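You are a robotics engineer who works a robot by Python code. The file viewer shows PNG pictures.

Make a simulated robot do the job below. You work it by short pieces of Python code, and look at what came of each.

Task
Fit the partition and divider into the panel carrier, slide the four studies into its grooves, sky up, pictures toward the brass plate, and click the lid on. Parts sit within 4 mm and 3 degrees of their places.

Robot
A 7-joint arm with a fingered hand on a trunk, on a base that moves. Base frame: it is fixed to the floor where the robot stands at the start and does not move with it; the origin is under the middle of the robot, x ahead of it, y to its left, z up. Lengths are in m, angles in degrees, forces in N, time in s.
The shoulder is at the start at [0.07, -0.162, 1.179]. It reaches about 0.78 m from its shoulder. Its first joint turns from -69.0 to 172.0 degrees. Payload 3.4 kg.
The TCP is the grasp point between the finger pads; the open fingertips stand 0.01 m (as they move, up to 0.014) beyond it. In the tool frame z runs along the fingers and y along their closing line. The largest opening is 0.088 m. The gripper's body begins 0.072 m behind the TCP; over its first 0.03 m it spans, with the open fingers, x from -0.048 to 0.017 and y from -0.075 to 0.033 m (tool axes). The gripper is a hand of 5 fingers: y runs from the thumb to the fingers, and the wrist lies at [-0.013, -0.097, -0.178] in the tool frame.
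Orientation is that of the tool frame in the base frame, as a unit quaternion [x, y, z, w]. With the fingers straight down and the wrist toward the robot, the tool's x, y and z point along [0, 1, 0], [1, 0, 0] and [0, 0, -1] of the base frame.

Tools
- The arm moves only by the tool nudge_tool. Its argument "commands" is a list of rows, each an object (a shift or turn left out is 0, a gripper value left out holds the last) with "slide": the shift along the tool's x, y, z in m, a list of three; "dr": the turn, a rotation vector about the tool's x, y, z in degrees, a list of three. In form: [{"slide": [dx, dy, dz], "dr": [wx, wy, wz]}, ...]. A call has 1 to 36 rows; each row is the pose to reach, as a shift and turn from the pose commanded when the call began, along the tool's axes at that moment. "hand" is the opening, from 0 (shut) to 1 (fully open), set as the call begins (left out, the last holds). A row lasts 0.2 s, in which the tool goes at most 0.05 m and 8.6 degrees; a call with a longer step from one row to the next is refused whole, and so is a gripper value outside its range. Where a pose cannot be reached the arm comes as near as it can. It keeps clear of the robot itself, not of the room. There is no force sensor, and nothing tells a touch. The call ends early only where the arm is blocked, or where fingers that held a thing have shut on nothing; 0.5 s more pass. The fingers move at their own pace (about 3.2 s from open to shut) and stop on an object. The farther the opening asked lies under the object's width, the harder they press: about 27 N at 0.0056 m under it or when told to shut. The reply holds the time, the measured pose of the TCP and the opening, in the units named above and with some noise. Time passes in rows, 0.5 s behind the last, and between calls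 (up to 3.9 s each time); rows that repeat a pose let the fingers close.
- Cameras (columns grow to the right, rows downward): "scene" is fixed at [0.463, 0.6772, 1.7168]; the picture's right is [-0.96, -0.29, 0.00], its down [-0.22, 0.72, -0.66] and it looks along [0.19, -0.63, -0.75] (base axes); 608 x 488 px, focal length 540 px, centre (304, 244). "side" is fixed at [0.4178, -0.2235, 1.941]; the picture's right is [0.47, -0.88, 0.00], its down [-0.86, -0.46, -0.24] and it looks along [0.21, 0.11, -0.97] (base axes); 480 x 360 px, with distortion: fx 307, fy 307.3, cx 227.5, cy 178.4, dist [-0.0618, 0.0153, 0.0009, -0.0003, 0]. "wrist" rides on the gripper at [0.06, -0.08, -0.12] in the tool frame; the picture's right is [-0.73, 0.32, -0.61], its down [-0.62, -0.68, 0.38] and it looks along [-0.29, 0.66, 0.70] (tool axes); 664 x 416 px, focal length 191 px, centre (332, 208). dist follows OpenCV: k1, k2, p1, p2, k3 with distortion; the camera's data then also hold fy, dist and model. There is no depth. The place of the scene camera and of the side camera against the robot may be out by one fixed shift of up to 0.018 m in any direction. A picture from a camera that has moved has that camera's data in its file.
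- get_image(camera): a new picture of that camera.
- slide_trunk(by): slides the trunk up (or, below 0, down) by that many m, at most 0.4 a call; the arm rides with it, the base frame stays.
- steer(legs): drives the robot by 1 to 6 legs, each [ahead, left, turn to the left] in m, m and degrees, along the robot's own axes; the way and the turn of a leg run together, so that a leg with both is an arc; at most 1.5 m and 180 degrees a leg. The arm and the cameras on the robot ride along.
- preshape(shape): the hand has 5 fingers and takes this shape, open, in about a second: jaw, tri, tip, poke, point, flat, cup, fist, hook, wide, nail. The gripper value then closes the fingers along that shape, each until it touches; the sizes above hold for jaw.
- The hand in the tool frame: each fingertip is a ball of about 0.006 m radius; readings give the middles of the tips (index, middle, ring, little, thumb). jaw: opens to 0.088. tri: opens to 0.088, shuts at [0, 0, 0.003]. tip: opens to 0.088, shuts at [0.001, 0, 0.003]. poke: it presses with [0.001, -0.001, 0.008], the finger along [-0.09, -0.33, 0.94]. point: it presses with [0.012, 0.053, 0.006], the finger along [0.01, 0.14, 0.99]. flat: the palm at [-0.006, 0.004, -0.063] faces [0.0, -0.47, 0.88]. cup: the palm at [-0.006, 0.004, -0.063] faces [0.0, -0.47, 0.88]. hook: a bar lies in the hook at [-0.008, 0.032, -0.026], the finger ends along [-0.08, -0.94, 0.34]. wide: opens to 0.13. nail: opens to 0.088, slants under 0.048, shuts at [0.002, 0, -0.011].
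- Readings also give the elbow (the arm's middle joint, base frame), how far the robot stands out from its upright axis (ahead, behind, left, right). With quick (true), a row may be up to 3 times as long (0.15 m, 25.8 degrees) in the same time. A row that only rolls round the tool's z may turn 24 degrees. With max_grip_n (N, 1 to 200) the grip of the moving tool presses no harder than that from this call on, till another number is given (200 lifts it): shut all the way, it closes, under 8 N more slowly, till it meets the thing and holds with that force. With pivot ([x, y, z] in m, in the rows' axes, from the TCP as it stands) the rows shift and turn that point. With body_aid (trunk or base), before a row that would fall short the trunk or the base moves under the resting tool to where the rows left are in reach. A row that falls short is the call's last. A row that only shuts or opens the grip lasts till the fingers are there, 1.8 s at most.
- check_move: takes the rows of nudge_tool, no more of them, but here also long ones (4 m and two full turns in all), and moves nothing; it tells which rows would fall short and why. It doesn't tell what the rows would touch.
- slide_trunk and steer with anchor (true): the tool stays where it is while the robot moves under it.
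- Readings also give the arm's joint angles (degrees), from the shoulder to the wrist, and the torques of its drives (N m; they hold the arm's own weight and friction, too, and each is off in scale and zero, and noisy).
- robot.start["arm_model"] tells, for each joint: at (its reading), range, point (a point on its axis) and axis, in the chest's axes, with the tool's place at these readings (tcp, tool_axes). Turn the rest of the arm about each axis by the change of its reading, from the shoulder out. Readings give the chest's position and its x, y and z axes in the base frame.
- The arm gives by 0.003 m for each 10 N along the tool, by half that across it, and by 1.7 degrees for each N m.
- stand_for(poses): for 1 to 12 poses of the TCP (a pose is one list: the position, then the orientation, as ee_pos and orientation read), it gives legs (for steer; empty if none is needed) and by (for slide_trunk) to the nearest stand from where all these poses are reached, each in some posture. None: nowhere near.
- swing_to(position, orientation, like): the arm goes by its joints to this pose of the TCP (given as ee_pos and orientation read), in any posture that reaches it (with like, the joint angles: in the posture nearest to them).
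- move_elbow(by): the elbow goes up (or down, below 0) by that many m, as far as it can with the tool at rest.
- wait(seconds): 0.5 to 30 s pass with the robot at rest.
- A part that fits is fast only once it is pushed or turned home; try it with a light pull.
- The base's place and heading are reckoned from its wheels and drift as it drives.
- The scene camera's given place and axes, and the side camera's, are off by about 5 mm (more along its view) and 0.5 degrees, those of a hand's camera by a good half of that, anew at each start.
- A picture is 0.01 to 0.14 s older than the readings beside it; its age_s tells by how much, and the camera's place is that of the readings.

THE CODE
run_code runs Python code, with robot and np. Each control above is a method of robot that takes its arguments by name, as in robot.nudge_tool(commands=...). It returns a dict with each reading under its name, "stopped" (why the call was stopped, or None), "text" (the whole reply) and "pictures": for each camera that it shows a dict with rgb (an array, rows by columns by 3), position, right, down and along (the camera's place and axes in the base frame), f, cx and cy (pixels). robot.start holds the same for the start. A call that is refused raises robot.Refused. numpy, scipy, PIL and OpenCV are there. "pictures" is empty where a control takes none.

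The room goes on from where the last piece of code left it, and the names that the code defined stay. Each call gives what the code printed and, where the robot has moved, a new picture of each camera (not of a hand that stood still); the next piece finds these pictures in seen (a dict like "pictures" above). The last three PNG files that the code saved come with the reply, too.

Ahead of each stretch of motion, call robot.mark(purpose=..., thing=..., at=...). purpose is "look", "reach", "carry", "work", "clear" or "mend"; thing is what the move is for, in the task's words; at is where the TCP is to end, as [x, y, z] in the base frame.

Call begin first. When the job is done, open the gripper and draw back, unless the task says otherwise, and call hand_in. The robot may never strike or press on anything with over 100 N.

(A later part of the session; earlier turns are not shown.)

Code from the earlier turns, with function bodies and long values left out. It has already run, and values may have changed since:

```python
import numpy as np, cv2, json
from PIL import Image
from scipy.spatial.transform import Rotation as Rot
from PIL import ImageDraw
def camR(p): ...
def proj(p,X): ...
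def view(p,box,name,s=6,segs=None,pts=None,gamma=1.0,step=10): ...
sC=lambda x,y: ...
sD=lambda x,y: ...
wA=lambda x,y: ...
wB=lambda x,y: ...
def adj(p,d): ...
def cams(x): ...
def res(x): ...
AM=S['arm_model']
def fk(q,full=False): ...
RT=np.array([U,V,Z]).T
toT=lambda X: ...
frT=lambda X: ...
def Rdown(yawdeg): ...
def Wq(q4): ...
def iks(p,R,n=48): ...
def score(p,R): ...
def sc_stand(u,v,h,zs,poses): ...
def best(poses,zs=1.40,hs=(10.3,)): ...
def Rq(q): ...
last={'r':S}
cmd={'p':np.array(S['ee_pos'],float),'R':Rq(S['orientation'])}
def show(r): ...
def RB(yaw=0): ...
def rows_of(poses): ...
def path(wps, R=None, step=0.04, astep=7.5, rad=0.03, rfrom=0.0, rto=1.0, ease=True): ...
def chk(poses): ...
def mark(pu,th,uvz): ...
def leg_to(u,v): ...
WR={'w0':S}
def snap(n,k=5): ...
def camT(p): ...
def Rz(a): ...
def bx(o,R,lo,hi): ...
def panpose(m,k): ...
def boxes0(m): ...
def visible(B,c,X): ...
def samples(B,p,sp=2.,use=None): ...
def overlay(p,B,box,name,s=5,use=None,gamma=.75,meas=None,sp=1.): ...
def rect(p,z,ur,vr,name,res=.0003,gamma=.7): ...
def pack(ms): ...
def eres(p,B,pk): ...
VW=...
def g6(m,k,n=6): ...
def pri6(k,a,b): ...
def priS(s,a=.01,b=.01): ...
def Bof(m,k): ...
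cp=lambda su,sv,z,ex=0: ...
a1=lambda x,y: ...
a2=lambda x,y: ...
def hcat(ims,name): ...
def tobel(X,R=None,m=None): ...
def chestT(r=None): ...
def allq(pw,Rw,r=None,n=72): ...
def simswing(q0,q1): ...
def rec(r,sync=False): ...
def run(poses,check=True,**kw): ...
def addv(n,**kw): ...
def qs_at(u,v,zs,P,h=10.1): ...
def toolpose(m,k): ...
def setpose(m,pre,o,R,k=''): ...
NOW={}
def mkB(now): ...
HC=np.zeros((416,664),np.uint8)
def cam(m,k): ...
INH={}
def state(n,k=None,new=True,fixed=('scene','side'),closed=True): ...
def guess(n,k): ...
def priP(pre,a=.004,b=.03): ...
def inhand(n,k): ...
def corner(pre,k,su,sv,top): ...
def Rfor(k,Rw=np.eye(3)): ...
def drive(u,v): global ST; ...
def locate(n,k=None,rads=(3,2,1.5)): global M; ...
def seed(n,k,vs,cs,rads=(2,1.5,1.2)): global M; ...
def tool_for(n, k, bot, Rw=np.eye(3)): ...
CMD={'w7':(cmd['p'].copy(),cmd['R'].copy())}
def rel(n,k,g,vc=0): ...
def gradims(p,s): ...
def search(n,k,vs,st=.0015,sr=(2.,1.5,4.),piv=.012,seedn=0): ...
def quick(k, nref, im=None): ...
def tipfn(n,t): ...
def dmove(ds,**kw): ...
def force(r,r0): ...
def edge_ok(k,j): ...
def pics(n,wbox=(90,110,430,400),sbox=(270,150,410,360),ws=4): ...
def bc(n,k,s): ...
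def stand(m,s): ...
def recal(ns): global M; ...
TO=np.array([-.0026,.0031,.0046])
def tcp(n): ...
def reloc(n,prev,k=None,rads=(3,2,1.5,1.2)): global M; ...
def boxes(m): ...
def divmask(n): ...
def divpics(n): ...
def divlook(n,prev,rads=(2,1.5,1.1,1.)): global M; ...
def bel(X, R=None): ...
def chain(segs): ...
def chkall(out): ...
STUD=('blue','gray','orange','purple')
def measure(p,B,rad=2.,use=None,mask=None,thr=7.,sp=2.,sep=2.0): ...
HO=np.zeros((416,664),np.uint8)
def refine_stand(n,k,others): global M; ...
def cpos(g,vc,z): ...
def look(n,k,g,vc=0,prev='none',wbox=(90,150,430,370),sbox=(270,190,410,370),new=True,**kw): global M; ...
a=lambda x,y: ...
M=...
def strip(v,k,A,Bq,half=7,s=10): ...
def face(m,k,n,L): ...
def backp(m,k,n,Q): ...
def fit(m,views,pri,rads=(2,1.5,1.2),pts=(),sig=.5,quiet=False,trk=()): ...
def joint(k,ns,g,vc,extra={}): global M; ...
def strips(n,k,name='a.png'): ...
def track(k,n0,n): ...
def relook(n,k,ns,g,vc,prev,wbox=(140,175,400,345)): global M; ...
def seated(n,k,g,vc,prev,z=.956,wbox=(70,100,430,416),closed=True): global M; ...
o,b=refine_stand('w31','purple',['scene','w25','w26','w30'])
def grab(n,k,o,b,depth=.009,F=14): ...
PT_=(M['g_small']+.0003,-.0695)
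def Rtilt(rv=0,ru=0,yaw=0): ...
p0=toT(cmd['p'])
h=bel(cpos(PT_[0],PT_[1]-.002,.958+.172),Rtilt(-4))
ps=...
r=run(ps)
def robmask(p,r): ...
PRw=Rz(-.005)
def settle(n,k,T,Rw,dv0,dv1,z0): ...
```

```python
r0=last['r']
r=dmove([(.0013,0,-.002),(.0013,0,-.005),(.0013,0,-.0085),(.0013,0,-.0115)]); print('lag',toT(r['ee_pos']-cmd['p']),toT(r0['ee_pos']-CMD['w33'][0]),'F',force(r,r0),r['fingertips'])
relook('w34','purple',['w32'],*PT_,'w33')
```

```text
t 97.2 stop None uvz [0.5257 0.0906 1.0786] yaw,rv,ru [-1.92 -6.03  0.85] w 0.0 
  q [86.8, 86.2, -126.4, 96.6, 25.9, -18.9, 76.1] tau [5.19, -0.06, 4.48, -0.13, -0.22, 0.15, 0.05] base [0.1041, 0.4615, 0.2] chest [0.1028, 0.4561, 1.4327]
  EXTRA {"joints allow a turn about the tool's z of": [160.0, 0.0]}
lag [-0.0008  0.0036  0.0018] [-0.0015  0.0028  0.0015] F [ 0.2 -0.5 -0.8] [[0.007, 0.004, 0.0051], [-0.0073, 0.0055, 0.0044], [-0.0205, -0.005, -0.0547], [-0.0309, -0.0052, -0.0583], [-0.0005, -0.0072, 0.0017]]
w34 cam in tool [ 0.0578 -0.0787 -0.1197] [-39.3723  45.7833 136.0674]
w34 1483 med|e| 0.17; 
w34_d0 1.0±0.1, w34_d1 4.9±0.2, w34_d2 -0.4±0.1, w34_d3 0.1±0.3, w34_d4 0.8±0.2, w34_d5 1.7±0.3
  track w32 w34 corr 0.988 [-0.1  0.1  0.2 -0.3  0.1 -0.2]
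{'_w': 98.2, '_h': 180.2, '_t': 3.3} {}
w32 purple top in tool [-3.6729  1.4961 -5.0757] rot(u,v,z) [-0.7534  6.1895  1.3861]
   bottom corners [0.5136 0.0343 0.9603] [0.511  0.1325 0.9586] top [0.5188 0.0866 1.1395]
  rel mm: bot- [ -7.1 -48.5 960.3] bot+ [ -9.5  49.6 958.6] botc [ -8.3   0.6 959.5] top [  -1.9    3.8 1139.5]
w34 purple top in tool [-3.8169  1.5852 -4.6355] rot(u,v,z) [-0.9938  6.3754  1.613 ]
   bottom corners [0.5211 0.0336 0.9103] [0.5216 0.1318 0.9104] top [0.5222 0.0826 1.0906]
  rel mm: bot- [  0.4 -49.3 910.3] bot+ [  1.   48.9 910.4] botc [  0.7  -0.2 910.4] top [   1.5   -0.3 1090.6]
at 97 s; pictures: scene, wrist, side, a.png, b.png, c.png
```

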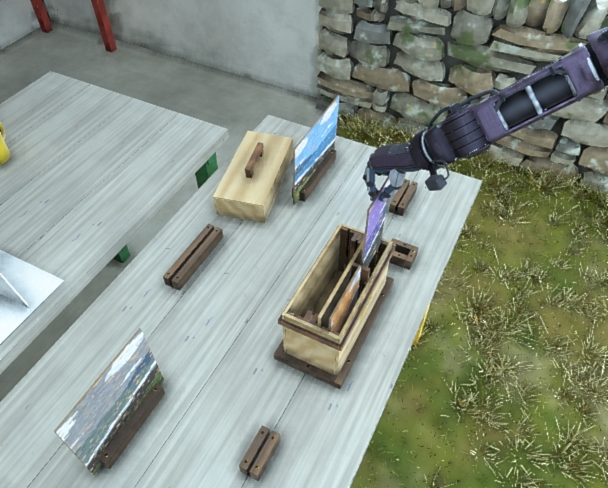

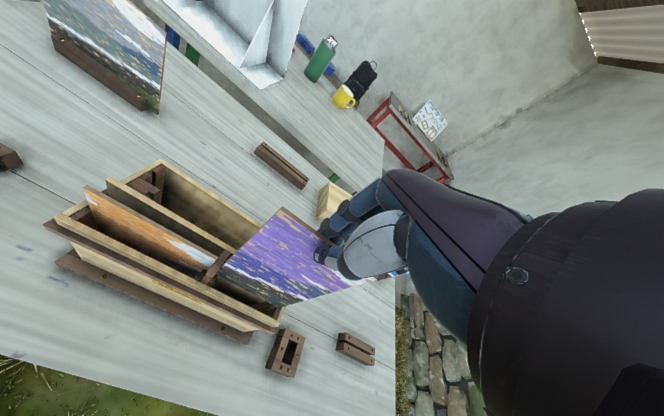

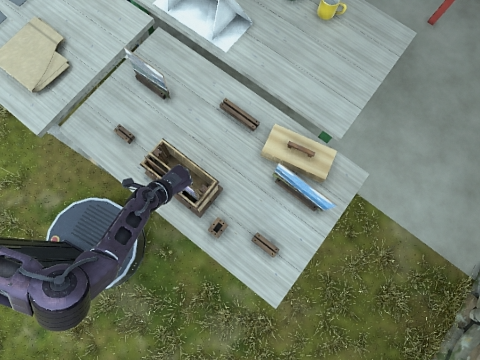

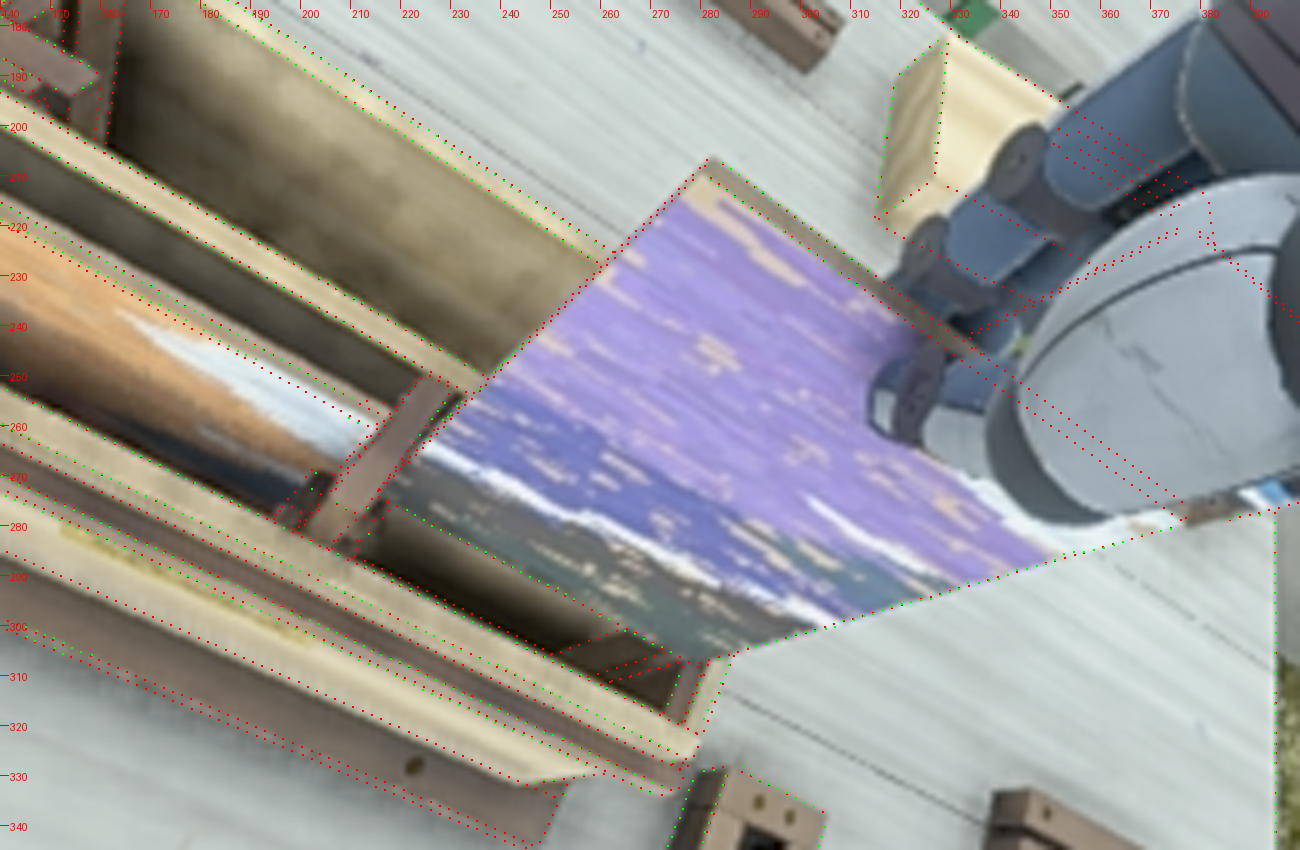

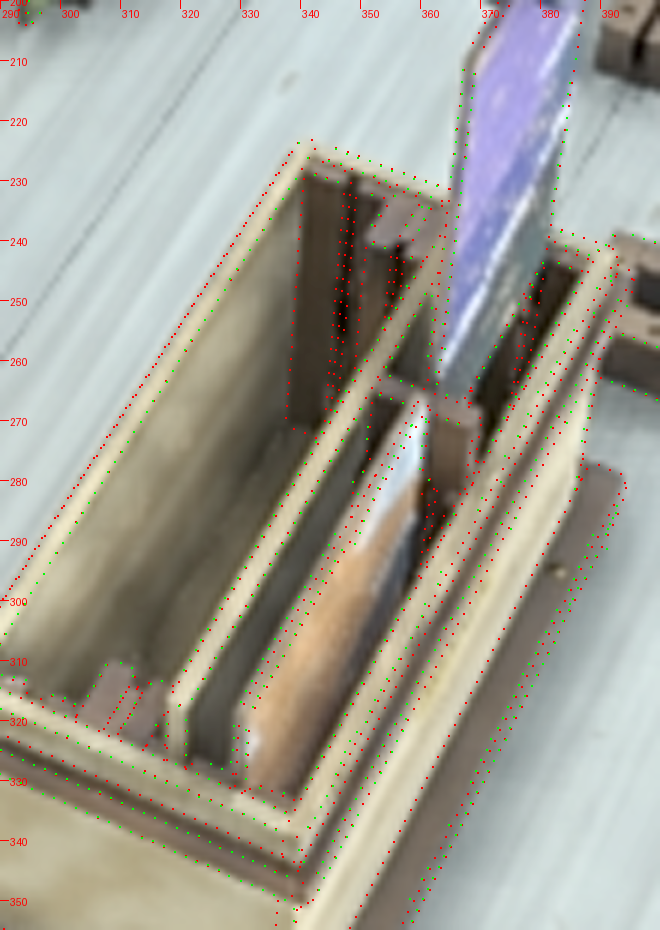

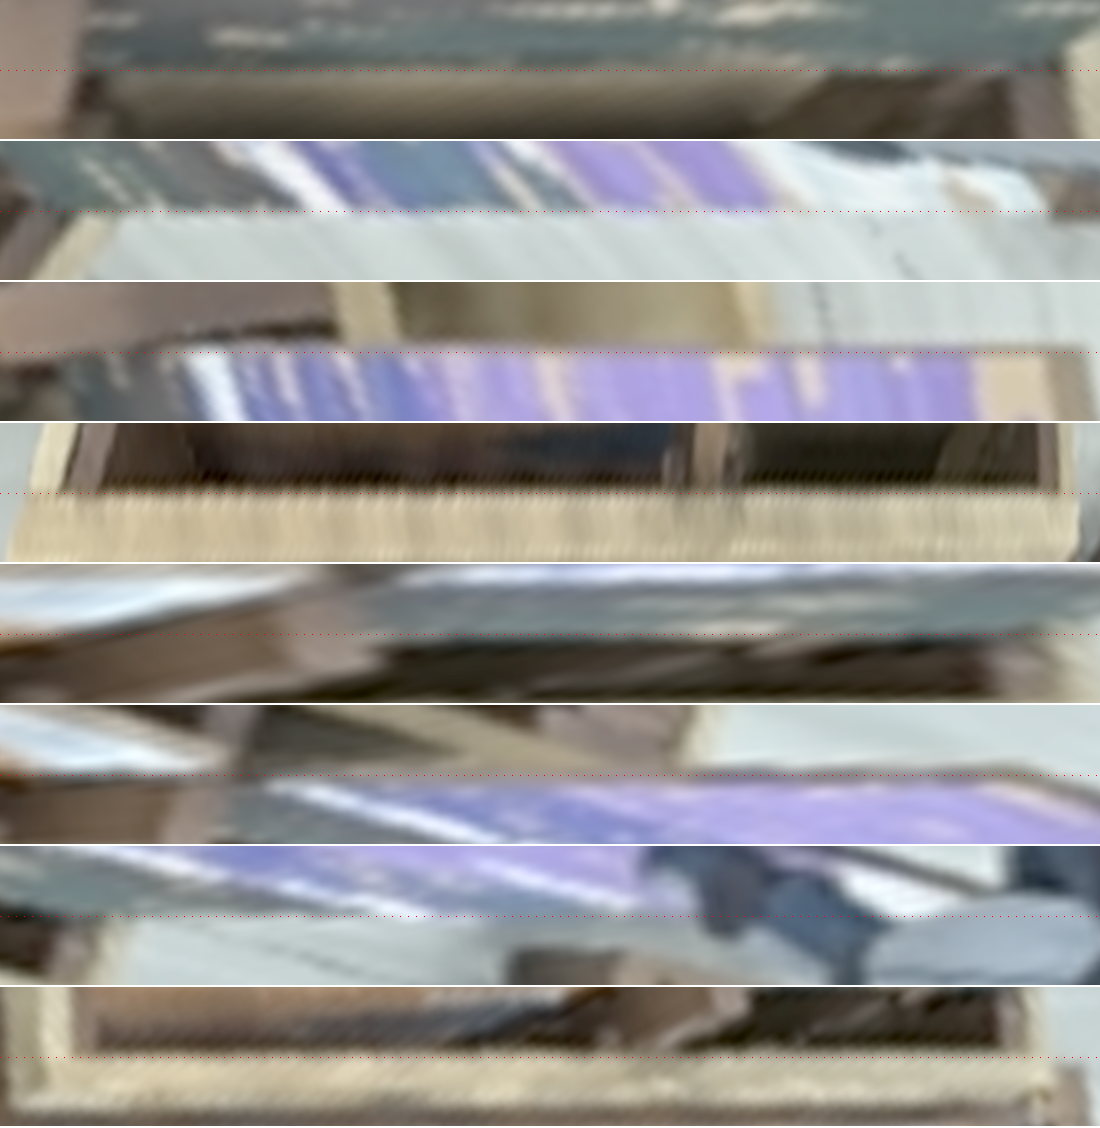

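```python
r0=last['r']
mark('work','purple study',toT(cmd['p'])+[-.0012,0,-.138])
zs=np.cumsum([.005,.012,.018,.02,.02,.02,.017,.012,.007,.004,.003])
r=dmove([(-.0012*min(1,z/.04),0,-z) for z in zs])
print(force(r,r0), toT(np.array(r['ee_pos'])-cmd['p']))
seated('w35','purple',*PT_,'w34')
```

```text
t 99.7 stop None uvz [0.5255 0.0898 0.9403] yaw,rv,ru [-1.85 -6.2   0.87] w 0.0 
  q [38.0, 67.8, -91.5, 70.4, -30.0, -11.9, 130.4] tau [5.0, 7.84, 2.52, -0.86, -0.13, -0.2, -0.01] base [0.1041, 0.4615, 0.2] chest [0.1025, 0.4571, 1.4336]
  EXTRA {"joints allow a turn about the tool's z of": [130.0, 0.0]}
[-14.5  -4.2  17.5] [0.0002 0.0028 0.0015]
w35 cam in tool [ 0.0601 -0.0775 -0.1207] [-39.5203  45.6139 136.0998]
w35 2111 med|e| 0.22; 
w35_d0 -0.3±0.0, w35_d1 3.5±0.1, w35_d2 1.4±0.0, w35_d3 1.7±0.3, w35_d4 0.8±0.2, w35_d5 3.4±0.3
w35 2151 med|e| 0.20; w35scene 1305 med|e| 0.10; w35side 623 med|e| 0.10; 
purple@w35_u 520.7±0.4, purple@w35_v 83.1±0.7, purple@w35_z 957.8±0.6, purple@w35_yaw 3.1±5.3, purple@w35_rv -0.4±4.0, purple@w35_ru -0.2±8.6
w35 purple top in tool [-3.3754  0.848  -7.4033] rot(u,v,z) [-1.012   6.1712  2.0006]
   bottom corners [0.5209 0.0339 0.7776] [0.5206 0.1322 0.7776] top [0.5207 0.0831 0.9578]
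  rel mm: bot- [  0.1 -48.9 777.6] bot+ [  0.   49.3 777.6] botc [  0.1   0.2 777.6] top [ -0.    0.2 957.8]
at 100 s; pictures: scene, wrist, side, a.png, b.png
```

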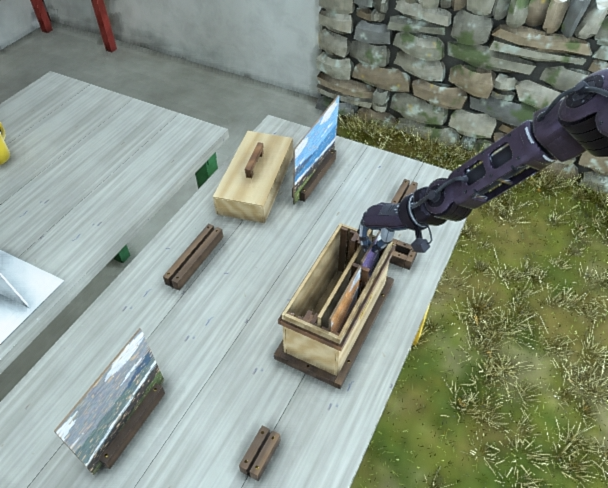

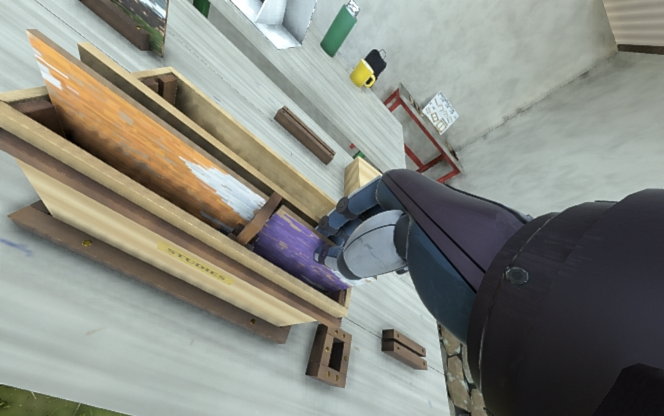

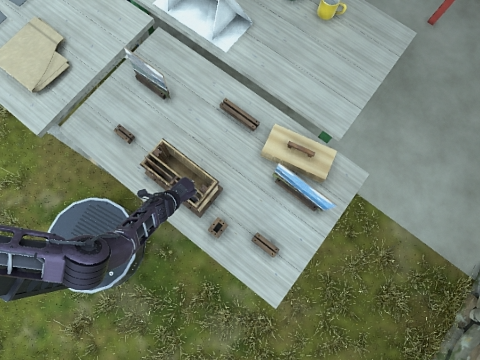

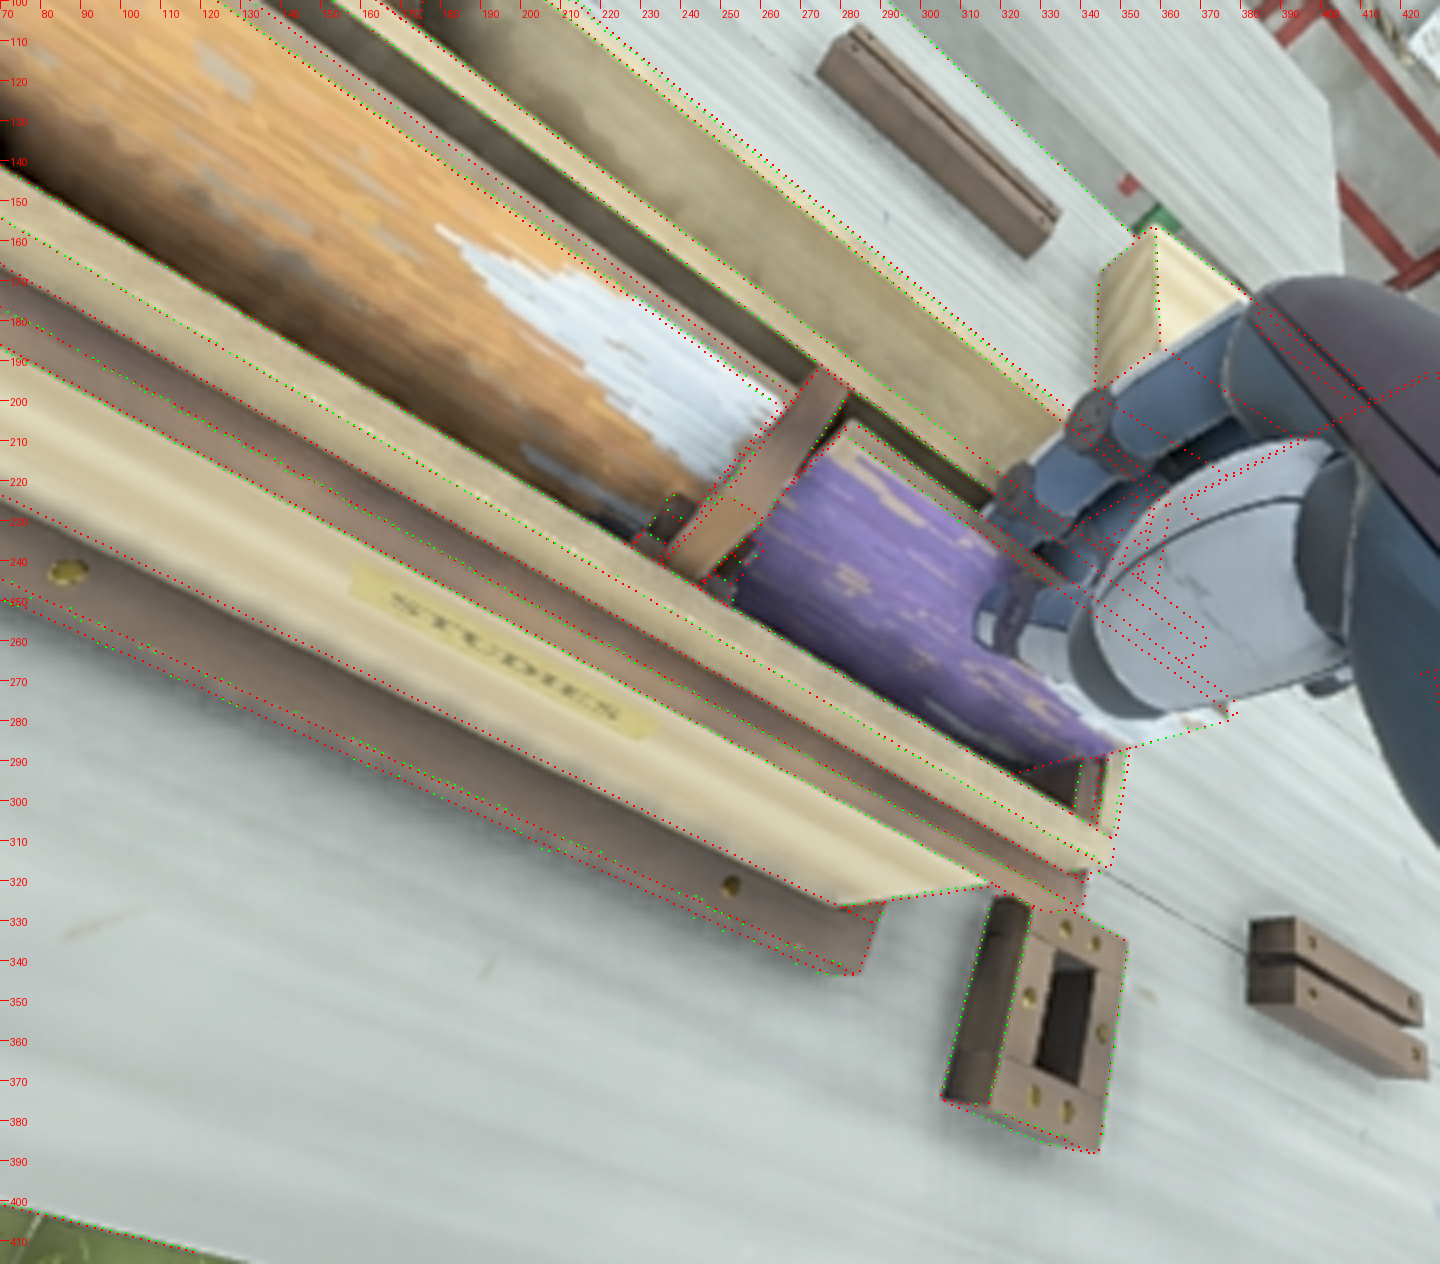

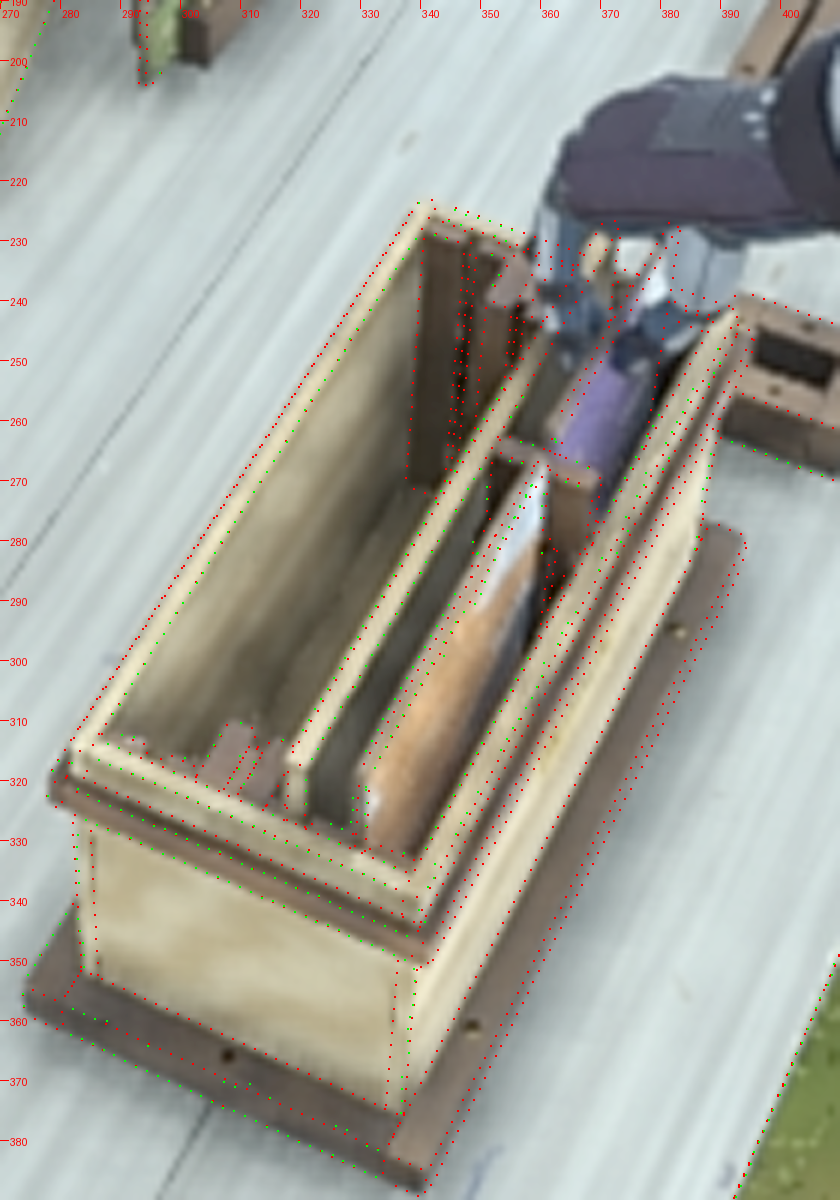

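```python
for n in ['w33','w34','w35']:
    try: inhand(n,'purple')
    except Exception as e: print(n,e)
print({k:round(v,4) for k,v in M.items() if k.startswith('orange@') and k.endswith('_z')})
print({k:round(v,4) for k,v in M.items() if k.startswith('g_')})
print(NOW)
print(last['r']['fingertips'])
```

```text
w33 purple top in tool [-3.8806  1.5105 -4.7652] rot(u,v,z) [-0.8718  6.3055  1.6899]
   bottom corners [0.5193 0.0336 0.9218] [0.5196 0.1318 0.922 ] top [0.5201 0.0824 1.1021]
w34 purple top in tool [-3.8169  1.5852 -4.6355] rot(u,v,z) [-0.9938  6.3754  1.613 ]
   bottom corners [0.5211 0.0336 0.9103] [0.5216 0.1318 0.9104] top [0.5222 0.0826 1.0906]
w35 purple top in tool [-3.3754  0.848  -7.4033] rot(u,v,z) [-1.012   6.1712  2.0006]
   bottom corners [0.5209 0.0339 0.7776] [0.5206 0.1322 0.7776] top [0.5207 0.0831 0.9578]
{'orange@w25_z': np.float64(1.1376), 'orange@w26_z': np.float64(1.1029), 'orange@w27_z': np.float64(1.0995), 'orange@w28_z': np.float64(1.1009), 'orange@w29_z': np.float64(1.091), 'orange@w30_z': np.float64(0.9549)}
{'g_blue': np.float64(0.0342), 'g_gray': np.float64(0.0083), 'g_part': -0.0139, 'g_small': -0.0343}
{'part': 'part@w17', 'div': 'div@w23', 'orange': 'orange@w30', 'purple': 'purple@w35'}
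[[0.0087, 0.0033, 0.0028], [-0.0073, 0.0055, 0.0044], [-0.0205, -0.005, -0.0547], [-0.0309, -0.0052, -0.0583], [-0.0005, -0.0072, 0.0017]]
at 100 s; pictures: none, as the robot has not moved
```

```python
print({k:round(float(v),4) for k,v in M.items() if '@' not in k and not k.startswith('w') and not k.startswith('S')})
overlay(cam(M,'w35'),Bof(M,'w35'),(220,160,400,310),'a.png',7,sp=2.)
view(cam(M,'w35'),(220,160,400,310),'b.png',7,gamma=.75)
```

```text
{'z0': 0.7684, 'tu0': 0.3956, 'tu1': 1.0417, 'tv0': -0.4167, 'tv1': 0.7168, 'tyaw': 0.0031, 'cu': 0.5545, 'cv': 0.1524, 'cyaw': 0.0019, 'a': 0.0579, 'b': 0.1265, 't': 0.0062, 'zr': 0.9169, 'e': 0.0052, 'zl1': 0.9032, 'zl0': 0.8898, 'a2': 0.0725, 'b2': 0.1403, 'zp': 0.7869, 'zf': 0.7747, 'du': 0.4953, 'dv': -0.0663, 'dyaw': 0.0, 'da': 0.0315, 'db': 0.0243, 'dz': 0.7971, 'lu': 0.9188, 'lv': -0.1343, 'lyaw': 0.2242, 'la': 0.0634, 'lb': 0.1323, 'lz': 0.8296, 'hz': 0.8606, 'hw': 0.0074, 'hl': 0.0536, 'ht': 0.012, 'part_u': 0.9053, 'part_v': 0.1527, 'part_z': 0.9426, 'part_w': 0.2379, 'part_h': 0.1712, 'part_t': 0.0057, 'part_yaw': 0.0022, 'part_rv': -0.0398, 'part_ru': 0.0, 'blue_u': 0.7883, 'blue_v': -0.2245, 'blue_z': 0.9507, 'blue_w': 0.2376, 'blue_h': 0.1803, 'blue_t': 0.0033, 'blue_yaw': -0.0016, 'blue_rv': -0.0303, 'blue_ru': 0.0, 'gray_u': 0.7963, 'gray_v': 0.5281, 'gray_z': 0.9498, 'gray_w': 0.1984, 'gray_h': 0.1803, 'gray_t': 0.0033, 'gray_yaw': -0.009, 'gray_rv': -0.0082, 'gray_ru': 0.0, 'orange_u': 0.561, 'orange_v': -0.2452, 'orange_z': 0.9516, 'orange_w': 0.1281, 'orange_h': 0.1803, 'orange_t': 0.0033, 'orange_yaw': 0.0028, 'orange_rv': 0.0278, 'orange_ru': 0.0, 'purple_u': 0.5484, 'purple_v': 0.4699, 'purple_z': 0.9502, 'purple_w': 0.0982, 'purple_h': 0.1802, 'purple_t': 0.0033, 'purple_yaw': 0.0029, 'purple_rv':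 -0.0259, 'purple_ru': 0.0, 'div_u': 0.4957, 'div_v': -0.066, 'div_z': 0.9386, 'div_w': 0.0332, 'div_h': 0.1688, 'div_t': 0.0074, 'div_yaw': 1.5676, 'div_rv': 0.0033, 'div_ru': 0.0, 'mt0': -0.0009, 'mt1': -0.0016, 'mt2': 0.0063, 'mt3': -0.0083, 'mt4': 0.0001, 'mt5': -0.0057, 'scene_d0': -0.0027, 'scene_d1': 0.0015, 'scene_d2': -0.0018, 'scene_d3': -0.0016, 'scene_d4': -0.0037, 'scene_d5': 0.0016, 'side_d0': -0.0025, 'side_d1': 0.0065, 'side_d2': 0.0038, 'side_d3': -0.007, 'side_d4': -0.0028, 'side_d5': -0.0004, 'df': -0.2055, 'dcx': -0.6524, 'dcy': 0.4248, 'zt': 0.9148, 'g_blue': 0.0342, 'g_gray': 0.0083, 'g_part': -0.0139, 'g_small': -0.0343, 'gw': 0.0023, 'gwp': 0.0039, 'rd': 0.0059, 'gb': 0.1005, 'gs': 0.0115, 'gd': -0.0149, 'gdw': 0.0047, 'fr': 0.005, 'frd': 0.005, 'prz': 0.0314, 'pgd': -0.0146, 'tz': 0.7673, 'drw': 0.005, 'drd': 0.0065, 'drz': 0.0321, 'dgw': 0.0026}
at 100 s; pictures: a.png, b.png
```

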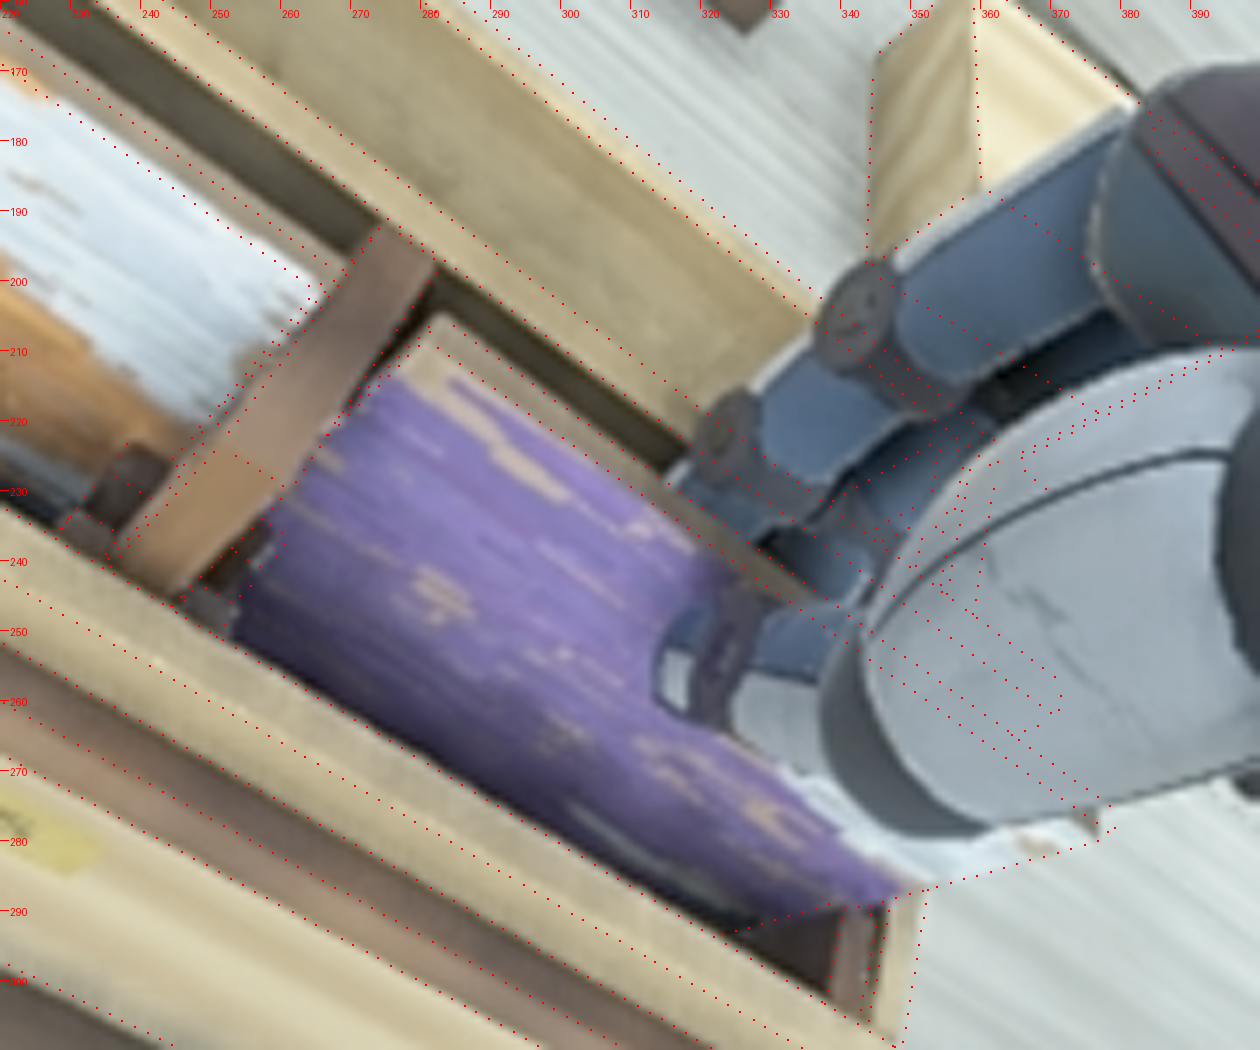

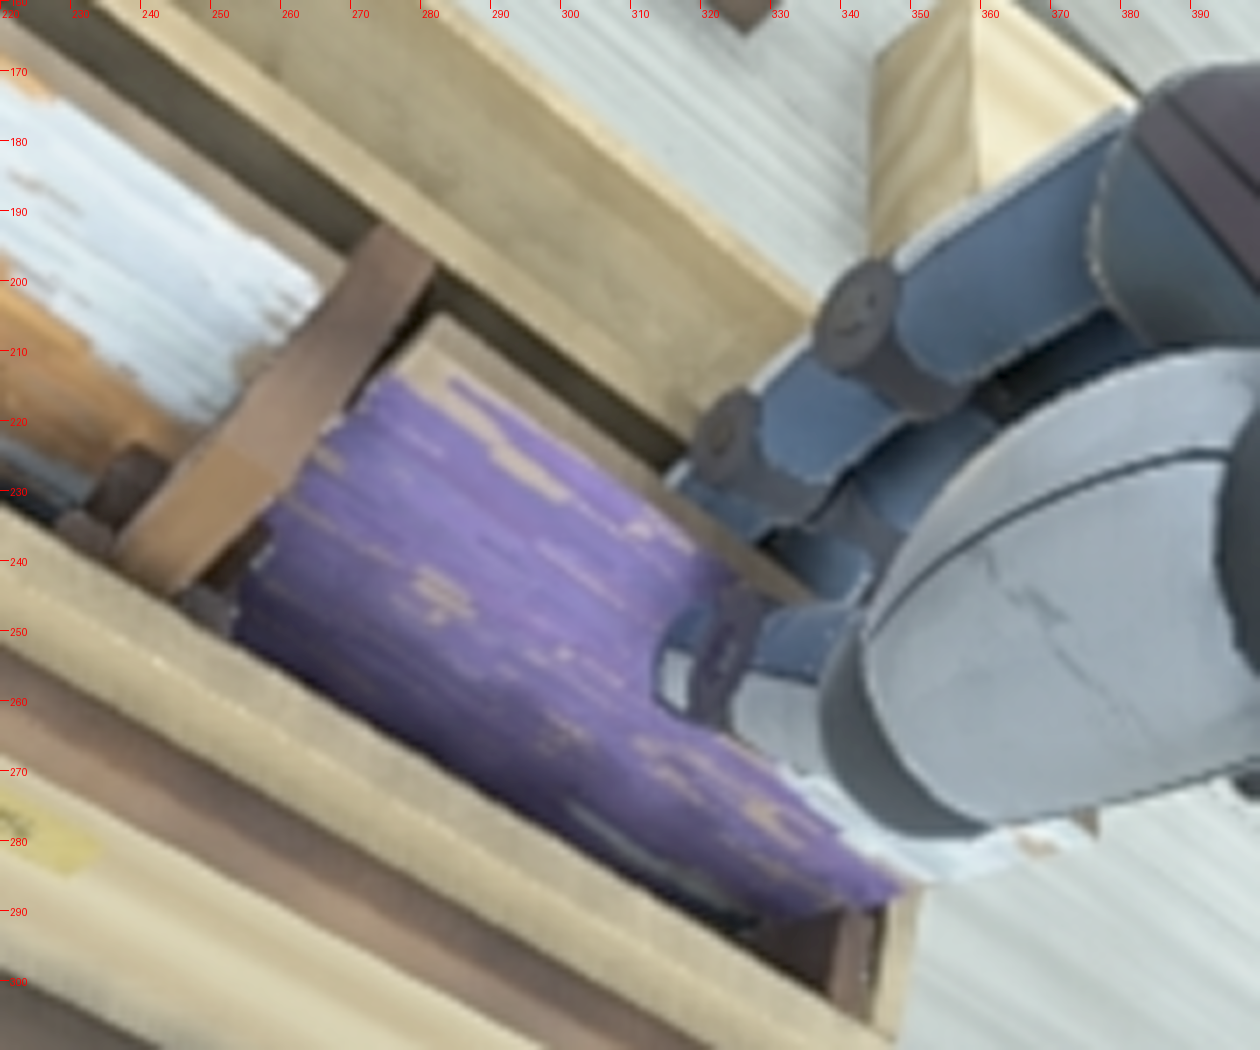

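```python
n='w35';k='purple';pre=k+'@'+n
inhand('w34',k); guess(n,k); rel(n,k,*PT_)
M=fit(M,[n,n+'scene',n+'side'],{pre+'_u':(None,.002),pre+'_v':(None,.001),pre+'_z':(None,.004),pre+'_yaw':(None,.006),pre+'_rv':(None,.01),pre+'_ru':(None,.01)},rads=(2,1.5,1.2)); inhand(n,k); rel(n,k,*PT_)
a=VW['w34']['p']['rgb'][190:300,250:390]; b=VW['w35']['p']['rgb'][190:300,250:390]
Image.fromarray(cv2.resize(np.hstack([a,b]).astype(np.uint8),None,fx=5,fy=5,interpolation=cv2.INTER_CUBIC)).save('a.png')
```

```text
w34 purple top in tool [-3.8169  1.5852 -4.6355] rot(u,v,z) [-0.9938  6.3754  1.613 ]
   bottom corners [0.5211 0.0336 0.9103] [0.5216 0.1318 0.9104] top [0.5222 0.0826 1.0906]
  rel mm: bot- [  0.2 -49.2 774.9] bot+ [  0.7  49.  774.9] botc [  0.4  -0.1 774.9] top [  1.   -0.2 955.1]
w35 2151 med|e| 0.20; w35scene 1302 med|e| 0.10; w35side 623 med|e| 0.10; 
purple@w35_u 521.2±0.7, purple@w35_v 82.8±0.9, purple@w35_z 956.9±1.0, purple@w35_yaw -2.8±5.5, purple@w35_rv 0.2±9.6, purple@w35_ru 0.1±8.8
w35 purple top in tool [-3.6953  1.2655 -6.4717] rot(u,v,z) [-1.0126  6.2016  1.6585]
   bottom corners [0.521  0.0337 0.7767] [0.5213 0.1319 0.7767] top [0.5212 0.0828 0.9569]
  rel mm: bot- [  0.2 -49.2 776.7] bot+ [  0.7  49.  776.7] botc [  0.5  -0.1 776.7] top [  0.5  -0.1 956.9]
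at 100 s; pictures: a.png
```

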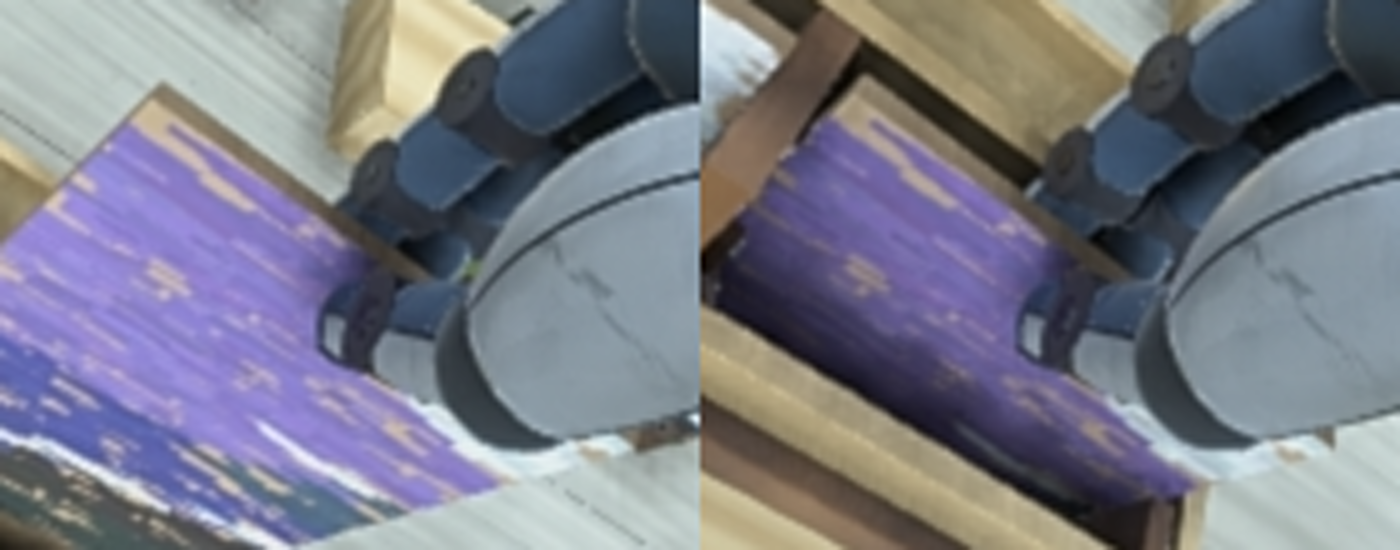

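```python
pick=[(.80,.53,.935,0),(.80,.53,1.15,0)]
plc=[(.567,.158,.94,0),(.567,.158,1.15,0),(.567,.158,1.09,0)]
us=np.arange(0,.27,.04); vs_=np.arange(.2,.75,.05)
for nm,P_ in(('pick',pick),('place',plc)):
    print(nm,'   ',np.round(vs_,2))
    for u in us: print('%.2f'%u,[int(sc_stand(u,v,10.4,1.42,P_)) for v in vs_])
```

```text
pick     [0.2  0.25 0.3  0.35 0.4  0.45 0.5  0.55 0.6  0.65 0.7 ]
0.00 [-99, -99, -99, -99, -99, -99, -99, -99, -99, -99, -99]
0.04 [-99, -99, -99, -99, -99, -99, -99, -99, -99, -99, -99]
0.08 [-99, -99, -99, -99, -99, -99, -99, -99, -99, -99, -99]
0.12 [-99, -99, -99, -99, -99, -99, -99, -99, -99, -99, -99]
0.16 [-99, -99, -99, -99, -99, -99, 6, 17, 23, 25, 24]
0.20 [-99, -99, -99, -99, -5, 18, 22, 22, 25, 28, 30]
0.24 [-99, -99, -99, 0, 19, 19, 20, 21, 22, 24, 26]
place     [0.2  0.25 0.3  0.35 0.4  0.45 0.5  0.55 0.6  0.65 0.7 ]
0.00 [20, 21, 24, 29, 33, 35, 34, 21, -5, -99, -99]
0.04 [18, 19, 21, 25, 30, 34, 36, 36, 21, -99, -99]
0.08 [13, 15, 16, 17, 21, 26, 30, 26, 28, 15, -99]
0.12 [6, 8, 7, 9, 12, 18, 20, 20, 21, 24, 0]
0.16 [2, -99, -99, 0, 4, 10, 16, 17, 19, 19, 17]
0.20 [-99, -99, -99, -99, -99, 4, 12, 15, 15, 14, 16]
0.24 [-99, -99, -99, -99, -99, -99, 6, 12, 10, 13, 13]
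at 100 s; pictures: none, as the robot has not moved
```

```python
print(AM['range'],TO)
def sideview(vn,n,x=0.,res=.0002,yr=(-.06,.06),zr=(-.07,.02)):
    t,Rt=toolpose(M,n); t=t+Rt@TO; p=cam(M,vn)
    ys=np.arange(*yr,res); zs=np.arange(*zr,res); Z,Y=np.meshgrid(zs,ys,indexing='ij')
    X=t+np.stack([np.full(Y.shape,x),Y,Z],-1).reshape(-1,3)@Rt.T
    q=(proj(p,X)-.5).reshape(len(zs),len(ys),2).astype(np.float32)
    im=cv2.remap(p['rgb'].astype(np.float32),q[...,0],q[...,1],cv2.INTER_CUBIC).clip(0,255); I=Image.fromarray((255*(im/255.)**.7).astype(np.uint8)); D=ImageDraw.Draw(I)
    for y in np.arange(-.05,.051,.01):
        for z in np.arange(-.06,.011,.01):
            a,b=(y-yr[0])/res,(z-zr[0])/res; D.ellipse([a-1.5,b-1.5,a+1.5,b+1.5],fill='yellow' if abs(y)<1e-6 or abs(z)<1e-6 else 'red')
    return np.array(I)
Image.fromarray(np.vstack([np.hstack([sideview('w34scene','w34'),sideview('w34','w34')]),np.hstack([sideview('w29scene','w29'),sideview('w34','w34',x=.009)])])).save('a.png')
```

```text
[[-66.0, 170.0], [-23.0, 147.0], [-147.0, 147.0], [2.0, 144.0], [-164.0, 164.0], [-81.0, 81.0], [-172.0, 172.0]] [-0.0026  0.0031  0.0046]
at 100 s; pictures: a.png
```

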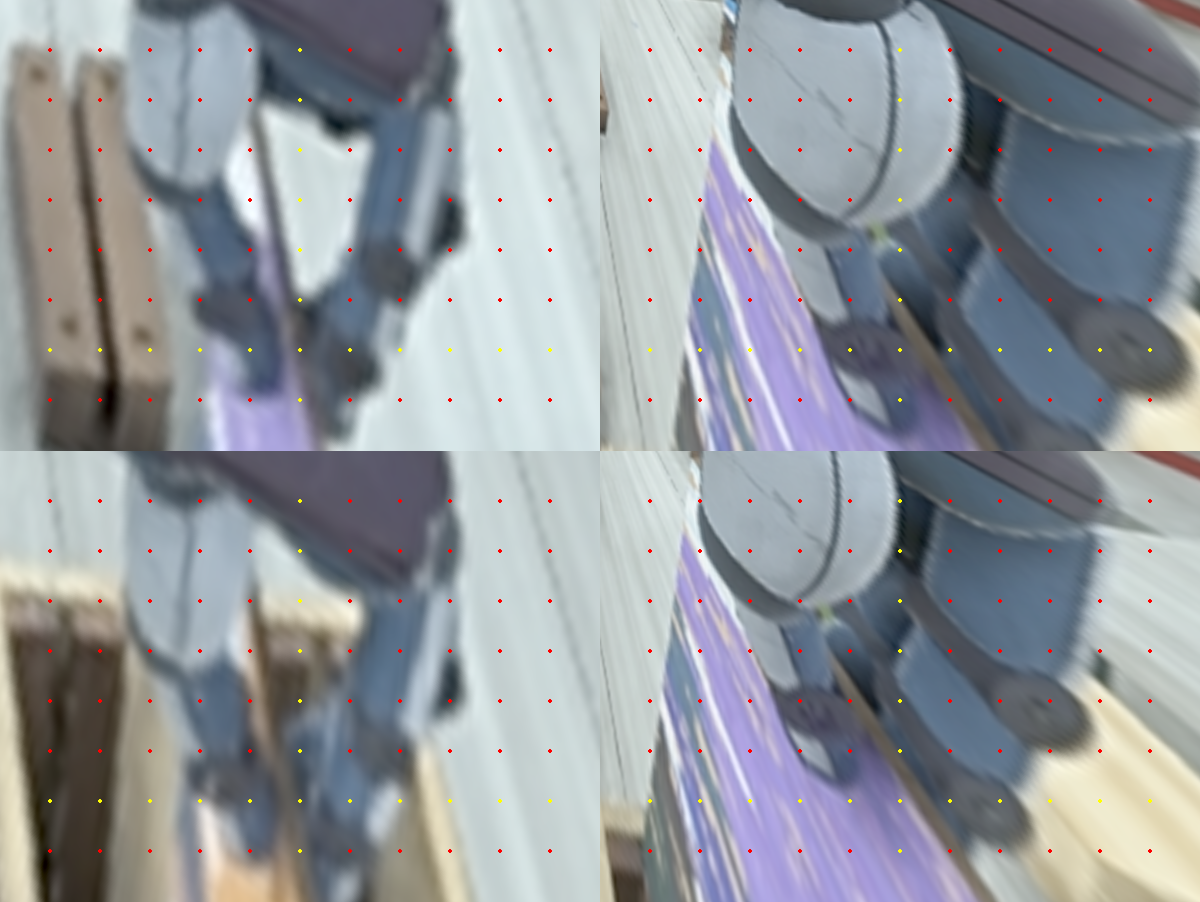

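```python
inhand('w34','purple'); guess('w35','purple')
mark('clear','purple study',toT(cmd['p'])+[0,0,.05])
r=run([(cmd['p'],cmd['R'])],hand=.13); print(r['fingertips'])
SG=(.16,.59)
x,y,h=last['r']['robot x, y, heading']; sh=np.r_[SG,0]-toT([x,y,0])
goal=bel([M['gray_u'],M['gray_v'],M['gray_z']+.038]); p=toT(cmd['p']); pre=goal-sh
print(goal,pre)
ps=path([p+[0,0,.055],pre+[0,0,.0]],RB(),rad=.02,rfrom=.2); chk(ps)
```

```text
w34 purple top in tool [-3.8169  1.5852 -4.6355] rot(u,v,z) [-0.9938  6.3754  1.613 ]
   bottom corners [0.5211 0.0336 0.9103] [0.5216 0.1318 0.9104] top [0.5222 0.0826 1.0906]
t 101.1 stop None uvz [0.5228 0.0897 0.9403] yaw,rv,ru [-1.85 -6.28  0.79] w 0.0119 
  q [37.5, 67.8, -91.1, 70.4, -30.4, -12.1, 130.7] tau [7.54, 8.23, 3.42, -0.62, -0.09, -0.67, 0.0] base [0.1041, 0.4615, 0.2] chest [0.1019, 0.457, 1.4314]
  EXTRA {"joints allow a turn about the tool's z of": [130.0, 0.0]}
[[0.007, 0.0129, 0.002], [-0.0082, 0.0104, 0.0015], [-0.0208, -0.0055, -0.049], [-0.0315, -0.0061, -0.0547], [-0.0001, -0.013, 0.0024]]
[0.7989 0.5388 0.9846] [0.6588 0.4215 0.9846]
12 every row is in reach
fingertips at the last pose, as now bent (base frame): [[0.737, 0.304, 0.983], [0.732, 0.289, 0.985], [0.714, 0.28, 1.035], [0.712, 0.27, 1.04], [0.711, 0.301, 0.983]]
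at 101 s; pictures: scene, wrist, side
```

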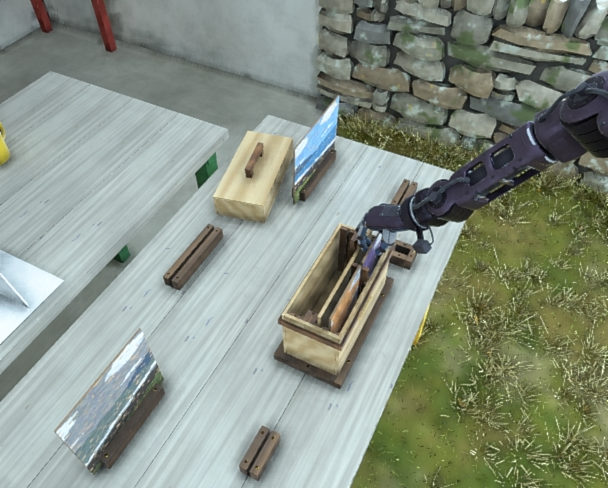

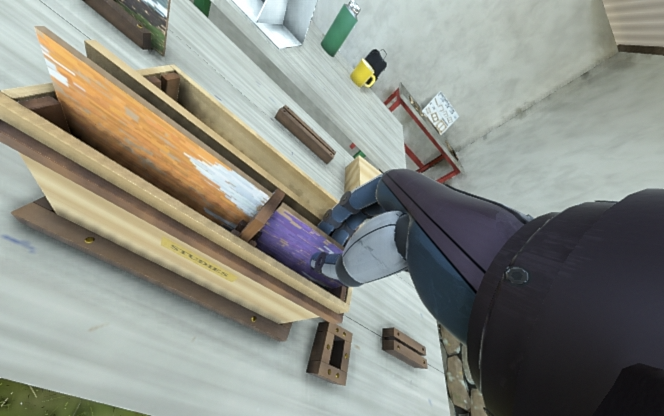

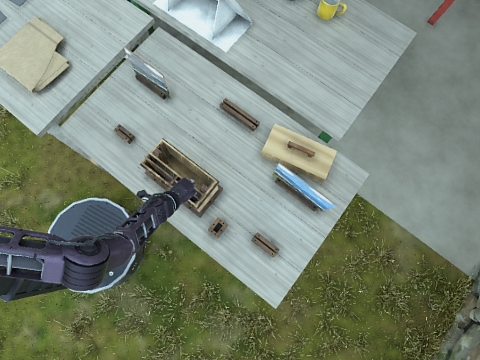

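```python
vs=state('w36','purple',closed=False); VW['w36']['mask']=HO|HC
setpose(M,'purple@w36',cpos(*PT_,.955),Rz(M['cyaw'])); reloc('w36','w35','purple')
pre_='purple@w36'
M=fit(M,vs,{pre_+'_u':(None,.0008),pre_+'_v':(None,.001),pre_+'_z':(None,.004),pre_+'_yaw':(None,.006),pre_+'_rv':(None,.004),pre_+'_ru':(None,.01)},rads=(3,2,1.5,1.2)); rel('w36','purple',*PT_)
mark('reach','gray study',goal)
ps=path([p+[-.003,0,.055],pre],RB(),rad=.02,rfrom=.2)
r=run(ps)
r=drive(*SG)
state('w37',closed=False); VW['w37']['mask']=HO|HC; locate('w37',rads=(6,4,3,2,1.5)); pics('w37',(60,60,420,400),(20,290,220,488))
```

```text
w36 cam in tool [ 0.0591 -0.0781 -0.12  ] [-39.3901  45.5894 136.0976]
w36 2056 med|e| 0.21; 
w36_d0 -0.0±0.0, w36_d1 5.4±0.1, w36_d2 0.7±0.0, w36_d3 -0.8±0.3, w36_d4 0.8±0.2, w36_d5 0.5±0.3
w36 2091 med|e| 0.20; w36scene 1299 med|e| 0.19; w36side 621 med|e| 0.10; 
purple@w36_u 520.5±0.8, purple@w36_v 82.9±1.0, purple@w36_z 955.4±1.0, purple@w36_yaw 2.7±5.7, purple@w36_rv -0.4±4.0, purple@w36_ru -0.7±8.9
  rel mm: bot- [ -0.1 -49.2 775.2] bot+ [ -0.2  49.  775.1] botc [ -0.1  -0.1 775.2] top [ -0.2  -0.  955.4]
t 104.7 stop None uvz [0.6583 0.4228 0.9868] yaw,rv,ru [ 0.16 -0.26 -0.22] w 0.0113 
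  q [72.3, 22.8, -120.6, 58.8, 42.2, -35.4, 89.3] tau [14.39, 0.93, 3.02, -0.76, -0.26, 0.02, -0.01] base [0.1041, 0.4615, 0.2] chest [0.1045, 0.4561, 1.4352]
  EXTRA {"joints allow a turn about the tool's z of": [50.0, -20.0]}
t 106.6 stop None uvz [0.803  0.5397 0.9858] yaw,rv,ru [ 0.16 -0.19 -0.31] w 0.0113 
  q [72.3, 22.7, -120.6, 58.6, 42.4, -35.4, 89.2] tau [14.14, 1.33, 2.95, -0.61, -0.32, 0.02, 0.0] base [0.2631, 0.5459, 0.2] chest [0.2677, 0.5448, 1.435]
w37 cam in tool [ 0.0579 -0.0794 -0.1193] [-39.1812  45.6358 136.0157]
w37 424 med|e| 0.10; 
S4_0 -8.6±1.2, S4_1 -5.9±1.9, S4_2 1.0±2.5, w37_d0 -0.0±1.2, w37_d1 0.0±1.2, w37_d2 2.0±0.3, w37_d3 0.4±0.7, w37_d4 -1.6±0.6, w37_d5 0.0±2.4
at 107 s; pictures: scene, wrist, side, a.png, b.png
```

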